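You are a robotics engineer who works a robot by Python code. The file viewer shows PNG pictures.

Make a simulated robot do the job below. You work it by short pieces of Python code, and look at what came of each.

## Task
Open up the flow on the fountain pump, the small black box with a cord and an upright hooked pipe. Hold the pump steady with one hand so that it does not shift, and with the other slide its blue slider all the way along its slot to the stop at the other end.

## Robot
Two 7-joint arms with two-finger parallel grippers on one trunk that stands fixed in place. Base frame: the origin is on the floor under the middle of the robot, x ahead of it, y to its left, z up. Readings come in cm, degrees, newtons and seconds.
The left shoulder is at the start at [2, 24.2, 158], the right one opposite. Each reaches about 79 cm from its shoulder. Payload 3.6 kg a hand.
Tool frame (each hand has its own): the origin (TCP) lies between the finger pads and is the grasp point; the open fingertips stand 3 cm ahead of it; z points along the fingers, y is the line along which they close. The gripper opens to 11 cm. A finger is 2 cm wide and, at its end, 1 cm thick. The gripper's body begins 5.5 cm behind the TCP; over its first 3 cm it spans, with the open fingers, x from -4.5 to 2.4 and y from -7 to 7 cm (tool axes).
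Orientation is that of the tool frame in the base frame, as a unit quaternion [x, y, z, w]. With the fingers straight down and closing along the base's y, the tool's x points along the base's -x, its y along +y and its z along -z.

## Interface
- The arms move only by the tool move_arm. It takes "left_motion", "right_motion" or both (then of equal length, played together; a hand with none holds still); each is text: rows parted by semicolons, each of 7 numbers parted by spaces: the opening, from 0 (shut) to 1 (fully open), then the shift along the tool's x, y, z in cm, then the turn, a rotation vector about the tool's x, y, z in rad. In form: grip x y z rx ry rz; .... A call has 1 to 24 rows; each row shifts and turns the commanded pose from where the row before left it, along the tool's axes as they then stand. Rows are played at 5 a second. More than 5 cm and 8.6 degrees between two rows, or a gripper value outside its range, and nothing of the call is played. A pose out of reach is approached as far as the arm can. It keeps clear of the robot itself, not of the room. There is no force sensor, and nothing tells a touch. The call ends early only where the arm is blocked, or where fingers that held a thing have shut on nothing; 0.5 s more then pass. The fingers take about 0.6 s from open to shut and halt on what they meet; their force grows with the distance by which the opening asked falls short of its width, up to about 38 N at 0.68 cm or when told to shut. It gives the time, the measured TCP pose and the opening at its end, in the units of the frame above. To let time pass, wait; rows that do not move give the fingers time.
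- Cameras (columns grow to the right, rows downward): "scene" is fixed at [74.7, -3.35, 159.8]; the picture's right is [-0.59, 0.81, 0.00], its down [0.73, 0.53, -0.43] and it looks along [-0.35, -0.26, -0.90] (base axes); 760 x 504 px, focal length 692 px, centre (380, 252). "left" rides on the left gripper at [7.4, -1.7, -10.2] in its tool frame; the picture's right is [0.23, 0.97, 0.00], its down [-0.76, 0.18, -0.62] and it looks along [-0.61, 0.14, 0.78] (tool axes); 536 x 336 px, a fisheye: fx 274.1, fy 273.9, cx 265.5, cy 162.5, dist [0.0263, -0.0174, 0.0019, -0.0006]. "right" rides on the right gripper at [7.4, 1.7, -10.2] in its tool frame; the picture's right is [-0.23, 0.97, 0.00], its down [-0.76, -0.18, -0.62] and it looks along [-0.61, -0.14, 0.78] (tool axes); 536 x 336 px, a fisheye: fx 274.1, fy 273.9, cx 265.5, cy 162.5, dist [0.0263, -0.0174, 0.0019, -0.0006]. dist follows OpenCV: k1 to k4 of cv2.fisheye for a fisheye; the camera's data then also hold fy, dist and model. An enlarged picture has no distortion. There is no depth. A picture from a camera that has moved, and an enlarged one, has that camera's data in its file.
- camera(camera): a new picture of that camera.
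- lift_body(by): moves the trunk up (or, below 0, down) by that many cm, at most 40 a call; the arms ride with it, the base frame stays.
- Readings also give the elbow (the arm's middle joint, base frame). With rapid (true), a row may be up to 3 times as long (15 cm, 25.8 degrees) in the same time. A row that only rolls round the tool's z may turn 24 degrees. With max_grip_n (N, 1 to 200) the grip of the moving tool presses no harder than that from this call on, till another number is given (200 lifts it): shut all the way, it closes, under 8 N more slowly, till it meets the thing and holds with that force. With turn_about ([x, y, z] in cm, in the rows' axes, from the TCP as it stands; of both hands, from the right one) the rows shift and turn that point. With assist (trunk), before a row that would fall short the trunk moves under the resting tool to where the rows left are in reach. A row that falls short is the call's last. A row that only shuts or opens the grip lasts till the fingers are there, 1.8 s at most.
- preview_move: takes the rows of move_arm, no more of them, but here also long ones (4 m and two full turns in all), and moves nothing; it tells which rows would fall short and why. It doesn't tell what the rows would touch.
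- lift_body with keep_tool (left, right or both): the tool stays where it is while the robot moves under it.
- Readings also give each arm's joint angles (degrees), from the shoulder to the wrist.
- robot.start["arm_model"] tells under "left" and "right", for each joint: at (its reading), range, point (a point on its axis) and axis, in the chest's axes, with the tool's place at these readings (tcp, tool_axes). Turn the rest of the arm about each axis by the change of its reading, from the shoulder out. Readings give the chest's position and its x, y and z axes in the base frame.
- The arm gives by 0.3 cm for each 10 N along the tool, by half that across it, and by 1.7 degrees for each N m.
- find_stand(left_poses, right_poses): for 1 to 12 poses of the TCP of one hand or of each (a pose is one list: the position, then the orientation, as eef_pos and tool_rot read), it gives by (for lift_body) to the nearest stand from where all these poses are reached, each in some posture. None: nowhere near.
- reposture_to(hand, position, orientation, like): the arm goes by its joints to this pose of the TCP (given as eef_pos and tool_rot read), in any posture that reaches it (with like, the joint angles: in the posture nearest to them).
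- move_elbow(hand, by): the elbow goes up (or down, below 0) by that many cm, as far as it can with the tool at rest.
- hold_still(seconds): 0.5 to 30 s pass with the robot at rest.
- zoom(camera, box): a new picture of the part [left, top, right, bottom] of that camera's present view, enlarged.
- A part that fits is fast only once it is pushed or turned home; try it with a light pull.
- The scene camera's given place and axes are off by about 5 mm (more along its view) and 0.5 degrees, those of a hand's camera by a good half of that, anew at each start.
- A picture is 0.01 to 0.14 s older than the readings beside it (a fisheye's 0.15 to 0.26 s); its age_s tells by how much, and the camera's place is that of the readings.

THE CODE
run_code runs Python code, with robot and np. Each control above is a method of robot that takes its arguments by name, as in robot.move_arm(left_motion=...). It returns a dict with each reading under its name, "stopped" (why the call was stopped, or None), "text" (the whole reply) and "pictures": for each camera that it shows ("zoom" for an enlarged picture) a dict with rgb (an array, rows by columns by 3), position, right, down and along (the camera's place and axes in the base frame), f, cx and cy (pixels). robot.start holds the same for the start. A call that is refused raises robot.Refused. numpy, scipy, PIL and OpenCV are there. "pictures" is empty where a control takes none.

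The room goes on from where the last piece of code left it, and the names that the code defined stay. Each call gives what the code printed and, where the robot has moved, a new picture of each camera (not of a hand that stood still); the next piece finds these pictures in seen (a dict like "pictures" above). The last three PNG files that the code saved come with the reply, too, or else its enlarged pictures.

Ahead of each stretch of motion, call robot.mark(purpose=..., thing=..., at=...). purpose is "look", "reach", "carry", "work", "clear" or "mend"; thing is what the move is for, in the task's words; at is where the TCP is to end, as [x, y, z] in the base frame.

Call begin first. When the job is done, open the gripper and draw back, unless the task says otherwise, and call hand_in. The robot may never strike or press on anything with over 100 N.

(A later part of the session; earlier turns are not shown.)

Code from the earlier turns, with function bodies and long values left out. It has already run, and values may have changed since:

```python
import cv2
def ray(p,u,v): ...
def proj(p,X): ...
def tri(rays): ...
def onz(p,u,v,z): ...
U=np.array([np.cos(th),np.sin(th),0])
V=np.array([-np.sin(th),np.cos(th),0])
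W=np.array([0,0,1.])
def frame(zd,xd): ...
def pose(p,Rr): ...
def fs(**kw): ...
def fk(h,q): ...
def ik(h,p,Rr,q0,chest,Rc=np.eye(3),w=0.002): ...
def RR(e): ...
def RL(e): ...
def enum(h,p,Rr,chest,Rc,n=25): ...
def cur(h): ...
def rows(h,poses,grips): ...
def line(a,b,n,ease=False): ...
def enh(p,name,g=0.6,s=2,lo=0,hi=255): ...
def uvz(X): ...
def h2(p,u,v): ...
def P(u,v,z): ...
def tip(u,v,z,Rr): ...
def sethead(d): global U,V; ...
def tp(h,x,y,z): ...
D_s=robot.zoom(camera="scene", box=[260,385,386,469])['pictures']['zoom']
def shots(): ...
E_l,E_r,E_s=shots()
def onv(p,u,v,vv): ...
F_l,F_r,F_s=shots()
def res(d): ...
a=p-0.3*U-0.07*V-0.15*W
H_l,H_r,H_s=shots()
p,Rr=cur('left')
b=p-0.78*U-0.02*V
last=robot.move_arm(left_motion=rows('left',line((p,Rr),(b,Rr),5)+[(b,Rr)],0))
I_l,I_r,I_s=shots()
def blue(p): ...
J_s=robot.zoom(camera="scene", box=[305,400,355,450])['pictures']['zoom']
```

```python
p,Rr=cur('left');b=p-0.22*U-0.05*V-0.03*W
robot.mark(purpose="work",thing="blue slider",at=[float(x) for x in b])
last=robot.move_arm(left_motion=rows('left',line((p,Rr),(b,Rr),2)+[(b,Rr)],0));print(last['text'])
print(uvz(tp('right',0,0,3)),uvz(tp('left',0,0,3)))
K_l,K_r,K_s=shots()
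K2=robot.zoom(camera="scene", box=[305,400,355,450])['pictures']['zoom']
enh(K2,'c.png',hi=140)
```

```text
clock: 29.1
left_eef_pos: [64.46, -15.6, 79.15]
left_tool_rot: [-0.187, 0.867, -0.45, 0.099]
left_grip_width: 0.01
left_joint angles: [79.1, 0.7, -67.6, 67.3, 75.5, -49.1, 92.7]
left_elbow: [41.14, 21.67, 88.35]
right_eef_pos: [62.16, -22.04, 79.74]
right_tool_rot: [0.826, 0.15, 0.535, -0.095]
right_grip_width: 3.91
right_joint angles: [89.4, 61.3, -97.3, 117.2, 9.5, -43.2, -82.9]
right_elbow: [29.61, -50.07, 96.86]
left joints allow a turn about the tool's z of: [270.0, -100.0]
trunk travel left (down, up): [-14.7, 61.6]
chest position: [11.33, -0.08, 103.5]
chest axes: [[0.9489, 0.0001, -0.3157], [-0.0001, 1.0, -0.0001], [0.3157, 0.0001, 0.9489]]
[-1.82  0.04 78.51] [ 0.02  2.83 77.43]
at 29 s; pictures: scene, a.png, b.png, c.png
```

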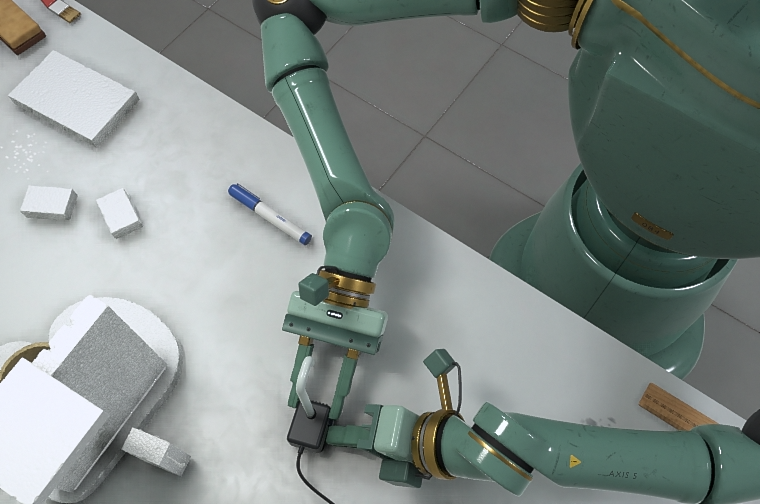

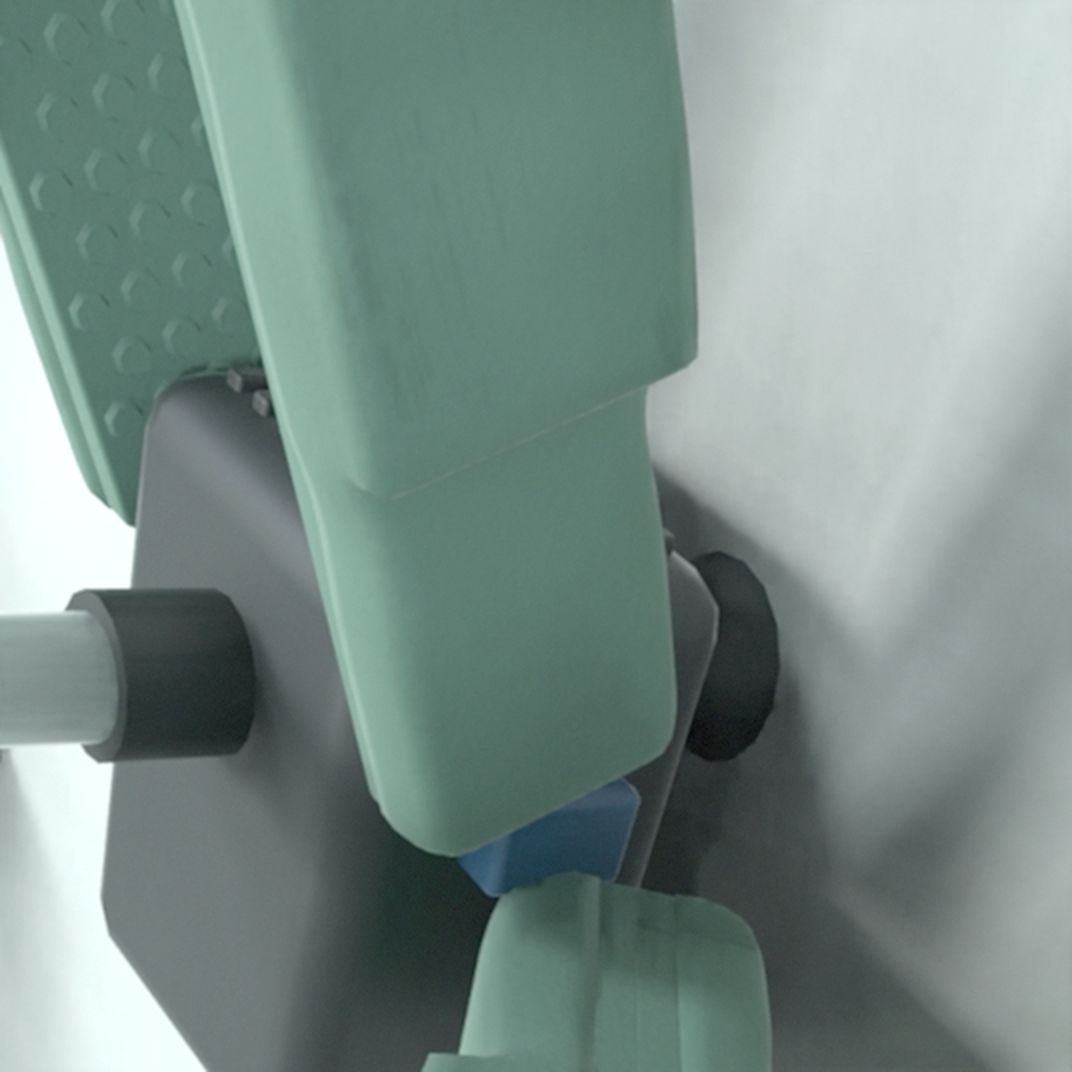

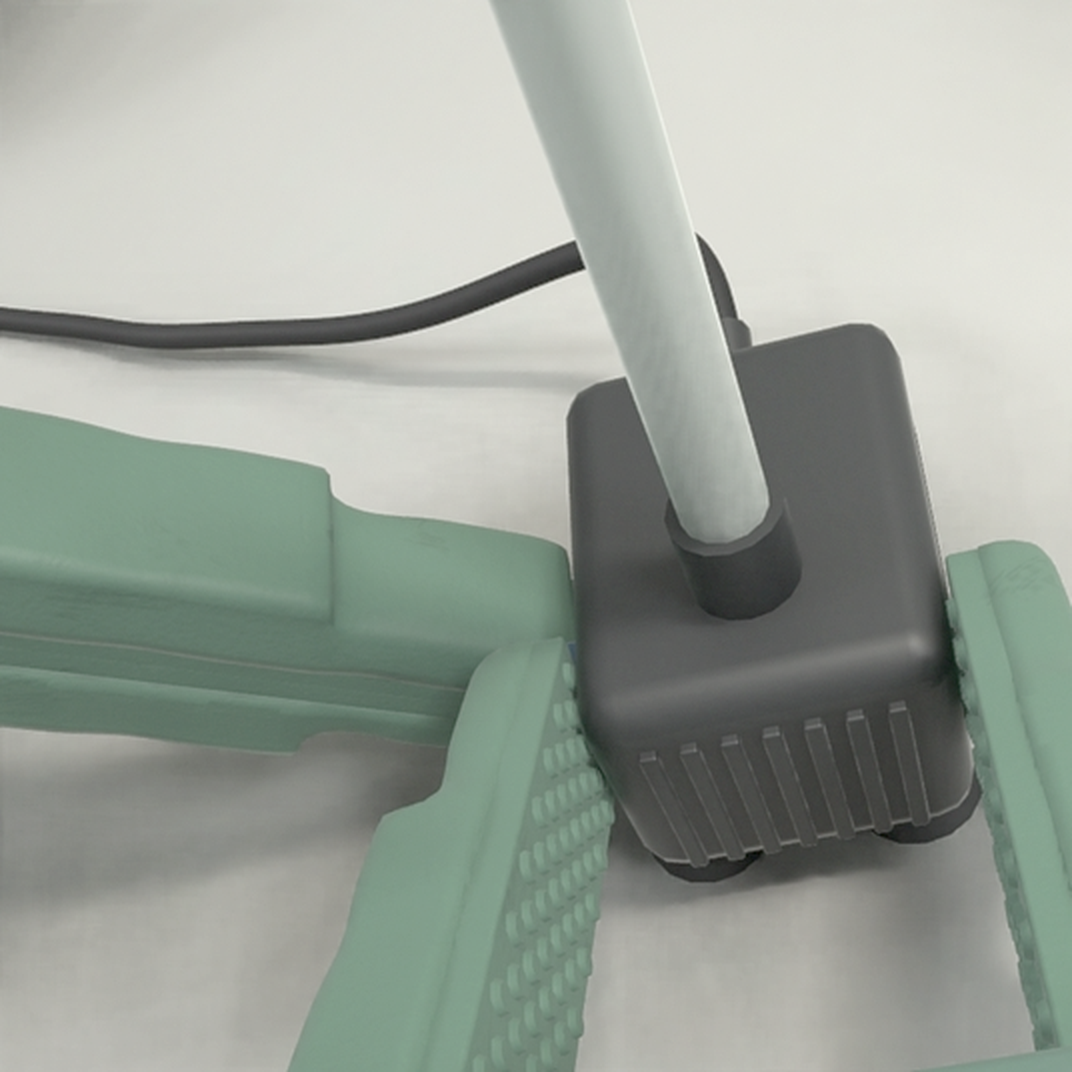

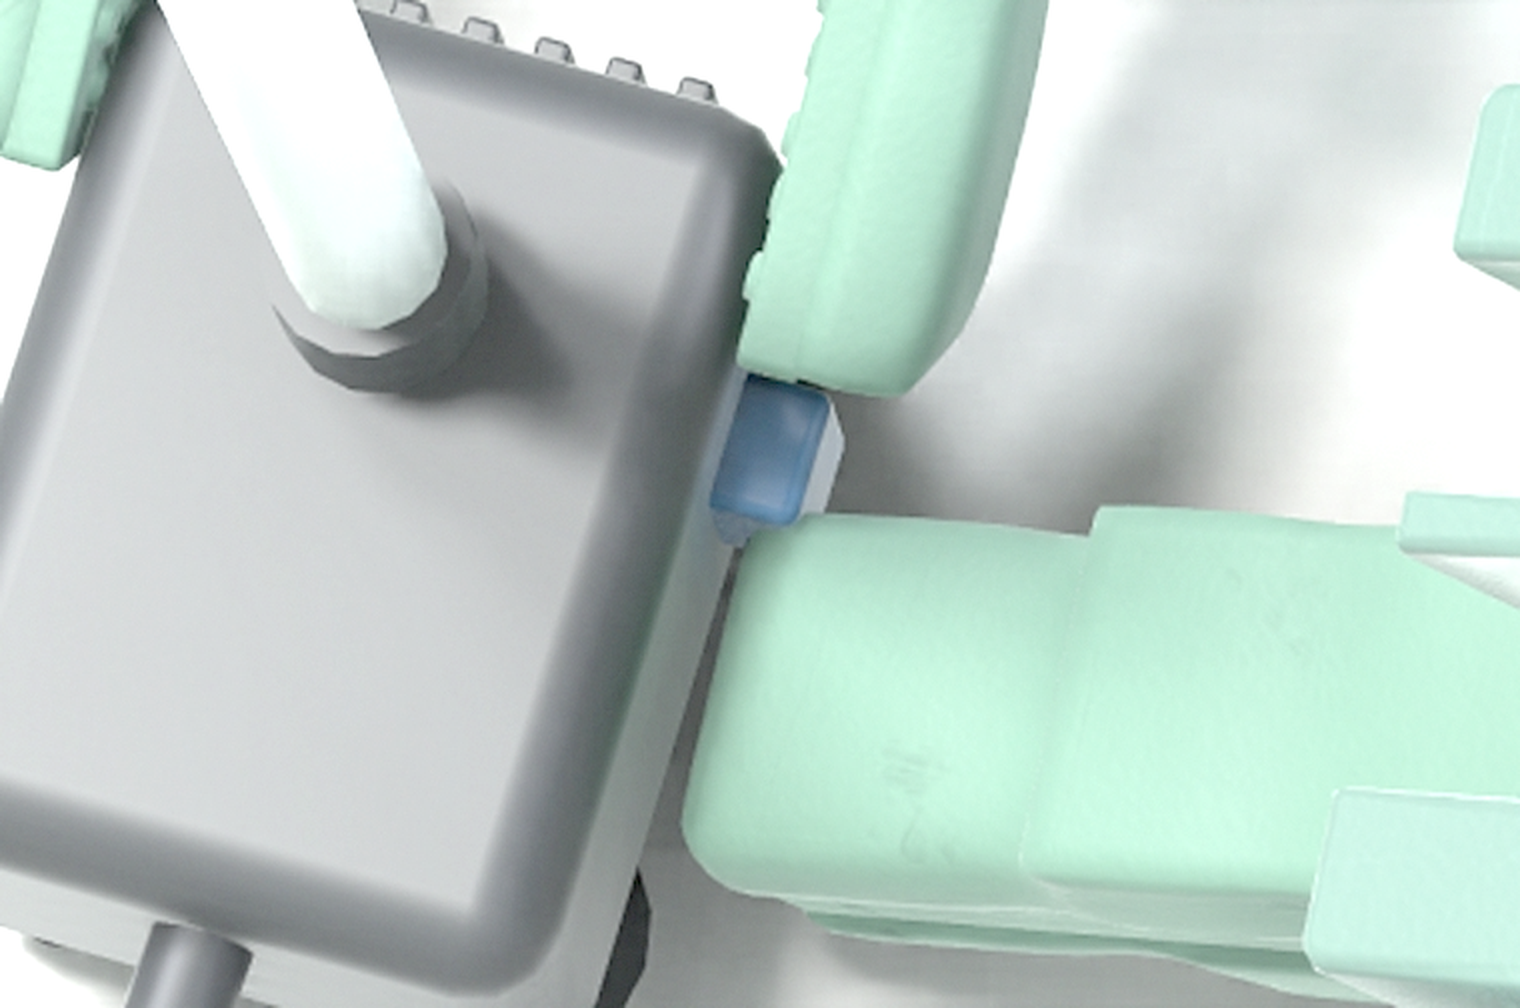

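```python
pl,Rl=cur('left');pr,Rr=cur('right')
a=pl+0.45*U+0.35*V+0.2*W; b=pl+0.3*U+2.2*V+1.8*W; c=pl-1.5*U+11*V+11*W
PL=[(a,Rl),(b,Rl)]+line((b,Rl),(c,Rl),10)
gl=[0,0,0,0,0.1,0.25,0.4,0.55,0.7,0.85,1,1]
r1=pr-2.5*U+1.2*W; r2_=pr-8.5*U+6.5*W
PR=[(pr,Rr)]*5+line((pr,Rr),(r1,Rr),3)+line((r1,Rr),(r2_,Rr),4)
gr=[0,0,0.5,0.6,0.65,0.7,0.8,0.9,1,1,1,1]
ml,mr=rows('left',PL,gl),rows('right',PR,gr)
print([round((p+Rl.apply([0,g*5.5+1,3]))[2],1) for (p,_),g in zip(PL,gl)])
pv=robot.preview_move(left_motion=ml,right_motion=mr)['text'];print(pv)
if pv.startswith('every row'):
    robot.mark(purpose="clear",thing="fountain pump",at=[float(x) for x in r2_])
    last=robot.move_arm(left_motion=ml,right_motion=mr);print(last['text'])
    L_s=robot.zoom(camera="scene", box=[260,385,386,469])['pictures']['zoom']
    L_l=robot.zoom(camera="left", box=[235,0,345,110])['pictures']['zoom']
    enh(L_s,'a.png',g=0.8);enh(L_l,'b.png',hi=200)
    print(blue(D_s),blue(L_s))
```

```text
[np.float64(76.8), np.float64(78.4), np.float64(79.3), np.float64(80.2), np.float64(80.7), np.float64(81.0), np.float64(81.2), np.float64(81.5), np.float64(81.7), np.float64(81.9), np.float64(82.2), np.float64(83.1)]
every row is in reach
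clock: 32.0
left_eef_pos: [59.35, -5.99, 90.11]
left_tool_rot: [-0.187, 0.867, -0.452, 0.097]
left_grip_width: 11.0
left_joint angles: [85.7, 22.1, -64.6, 101.2, 83.1, -63.7, 113.7]
left_elbow: [41.35, 33.04, 92.28]
right_eef_pos: [54.42, -24.88, 86.07]
right_tool_rot: [0.826, 0.148, 0.535, -0.097]
right_grip_width: 10.98
right_joint angles: [94.8, 78.7, -96.4, 137.8, 19.8, -46.9, -89.1]
right_elbow: [22.1, -54.21, 100.53]
left joints allow a turn about the tool's z of: [280.0, -60.0]
right joints allow a turn about the tool's z of: [350.0, -90.0]
trunk travel left (down, up): [-14.7, 61.6]
chest position: [11.51, 0.02, 103.38]
chest axes: [[0.9485, 0.0001, -0.3169], [0.0, 1.0, 0.0002], [0.3169, -0.0002, 0.9485]]
0.422 -1.45
at 32 s; pictures: scene, right, left, a.png, b.png
```

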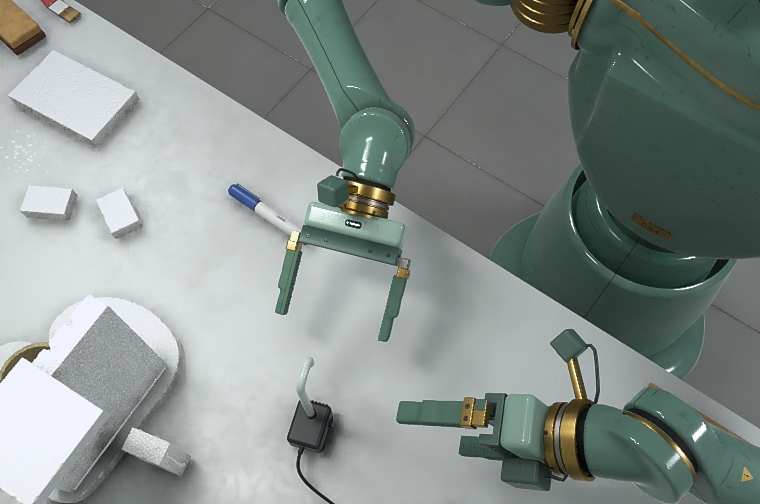

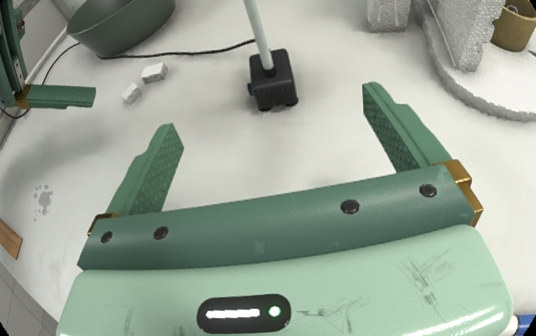

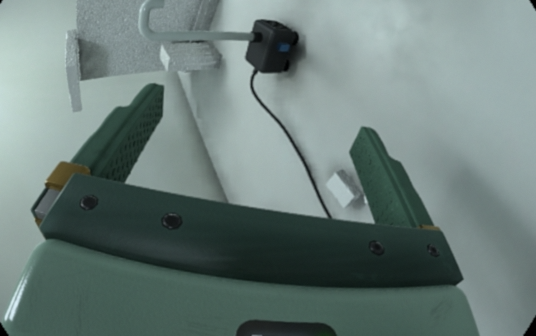

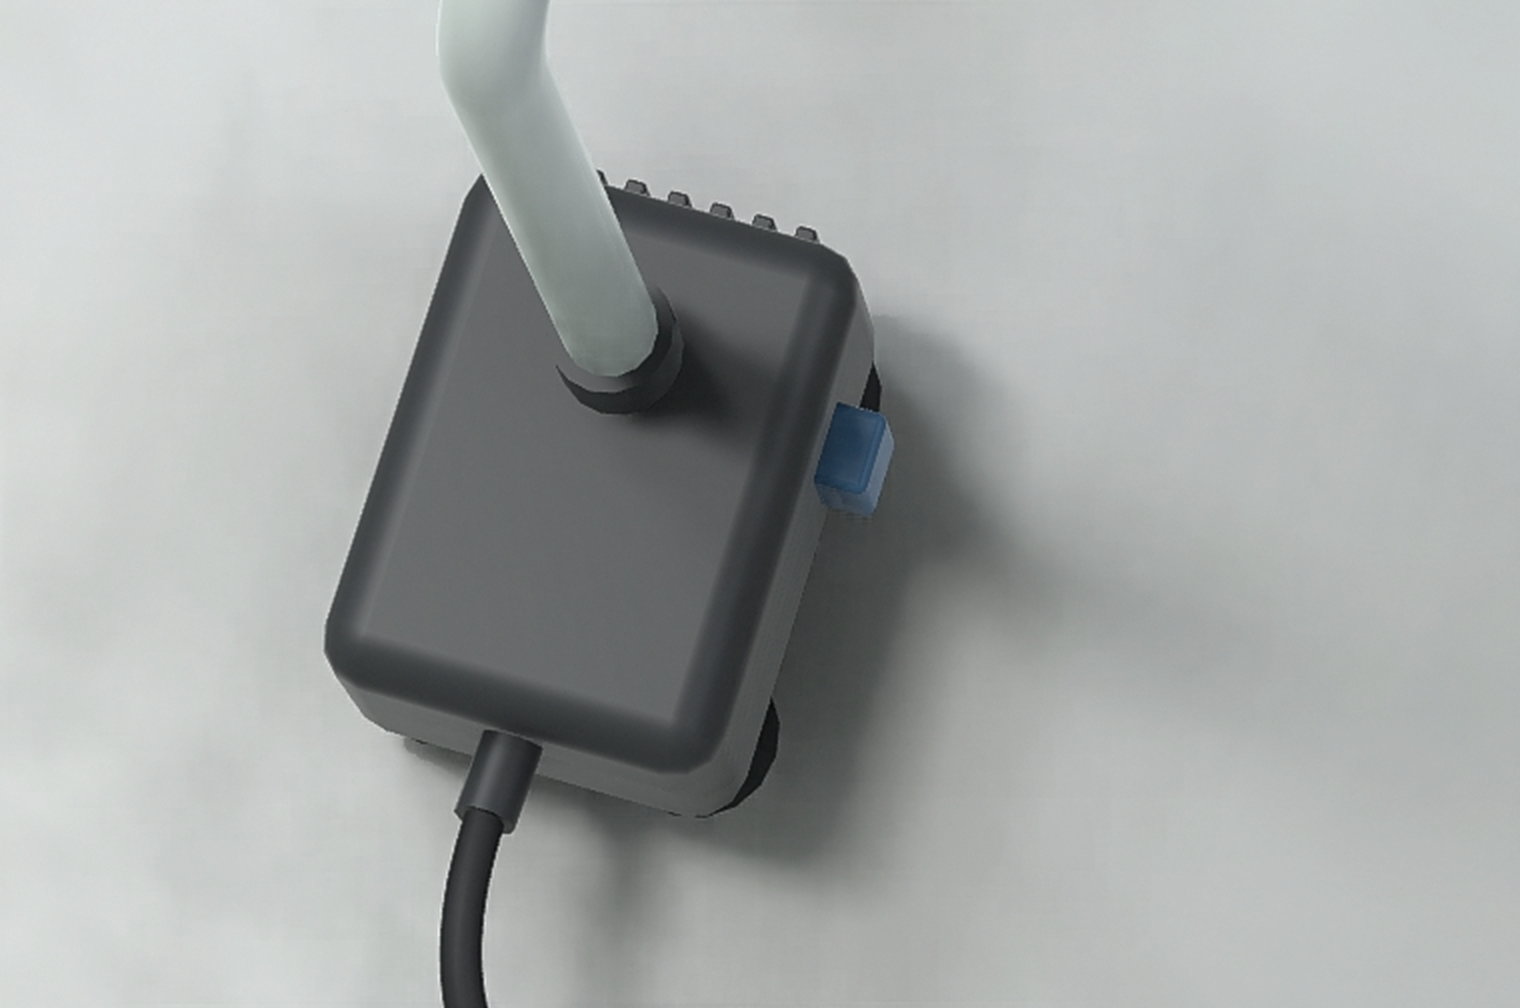

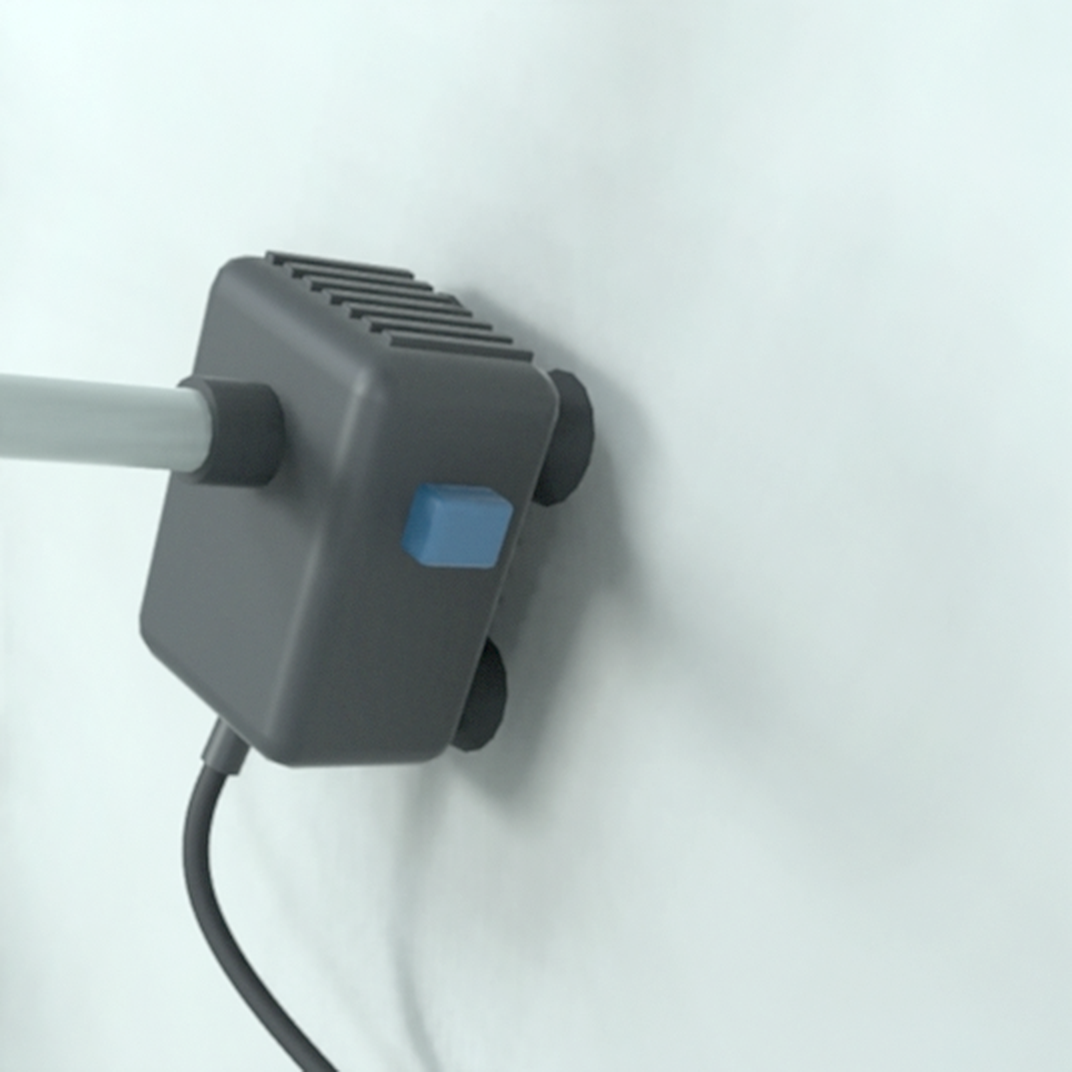

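Request:
hand_in()

```text
Handed in.
```

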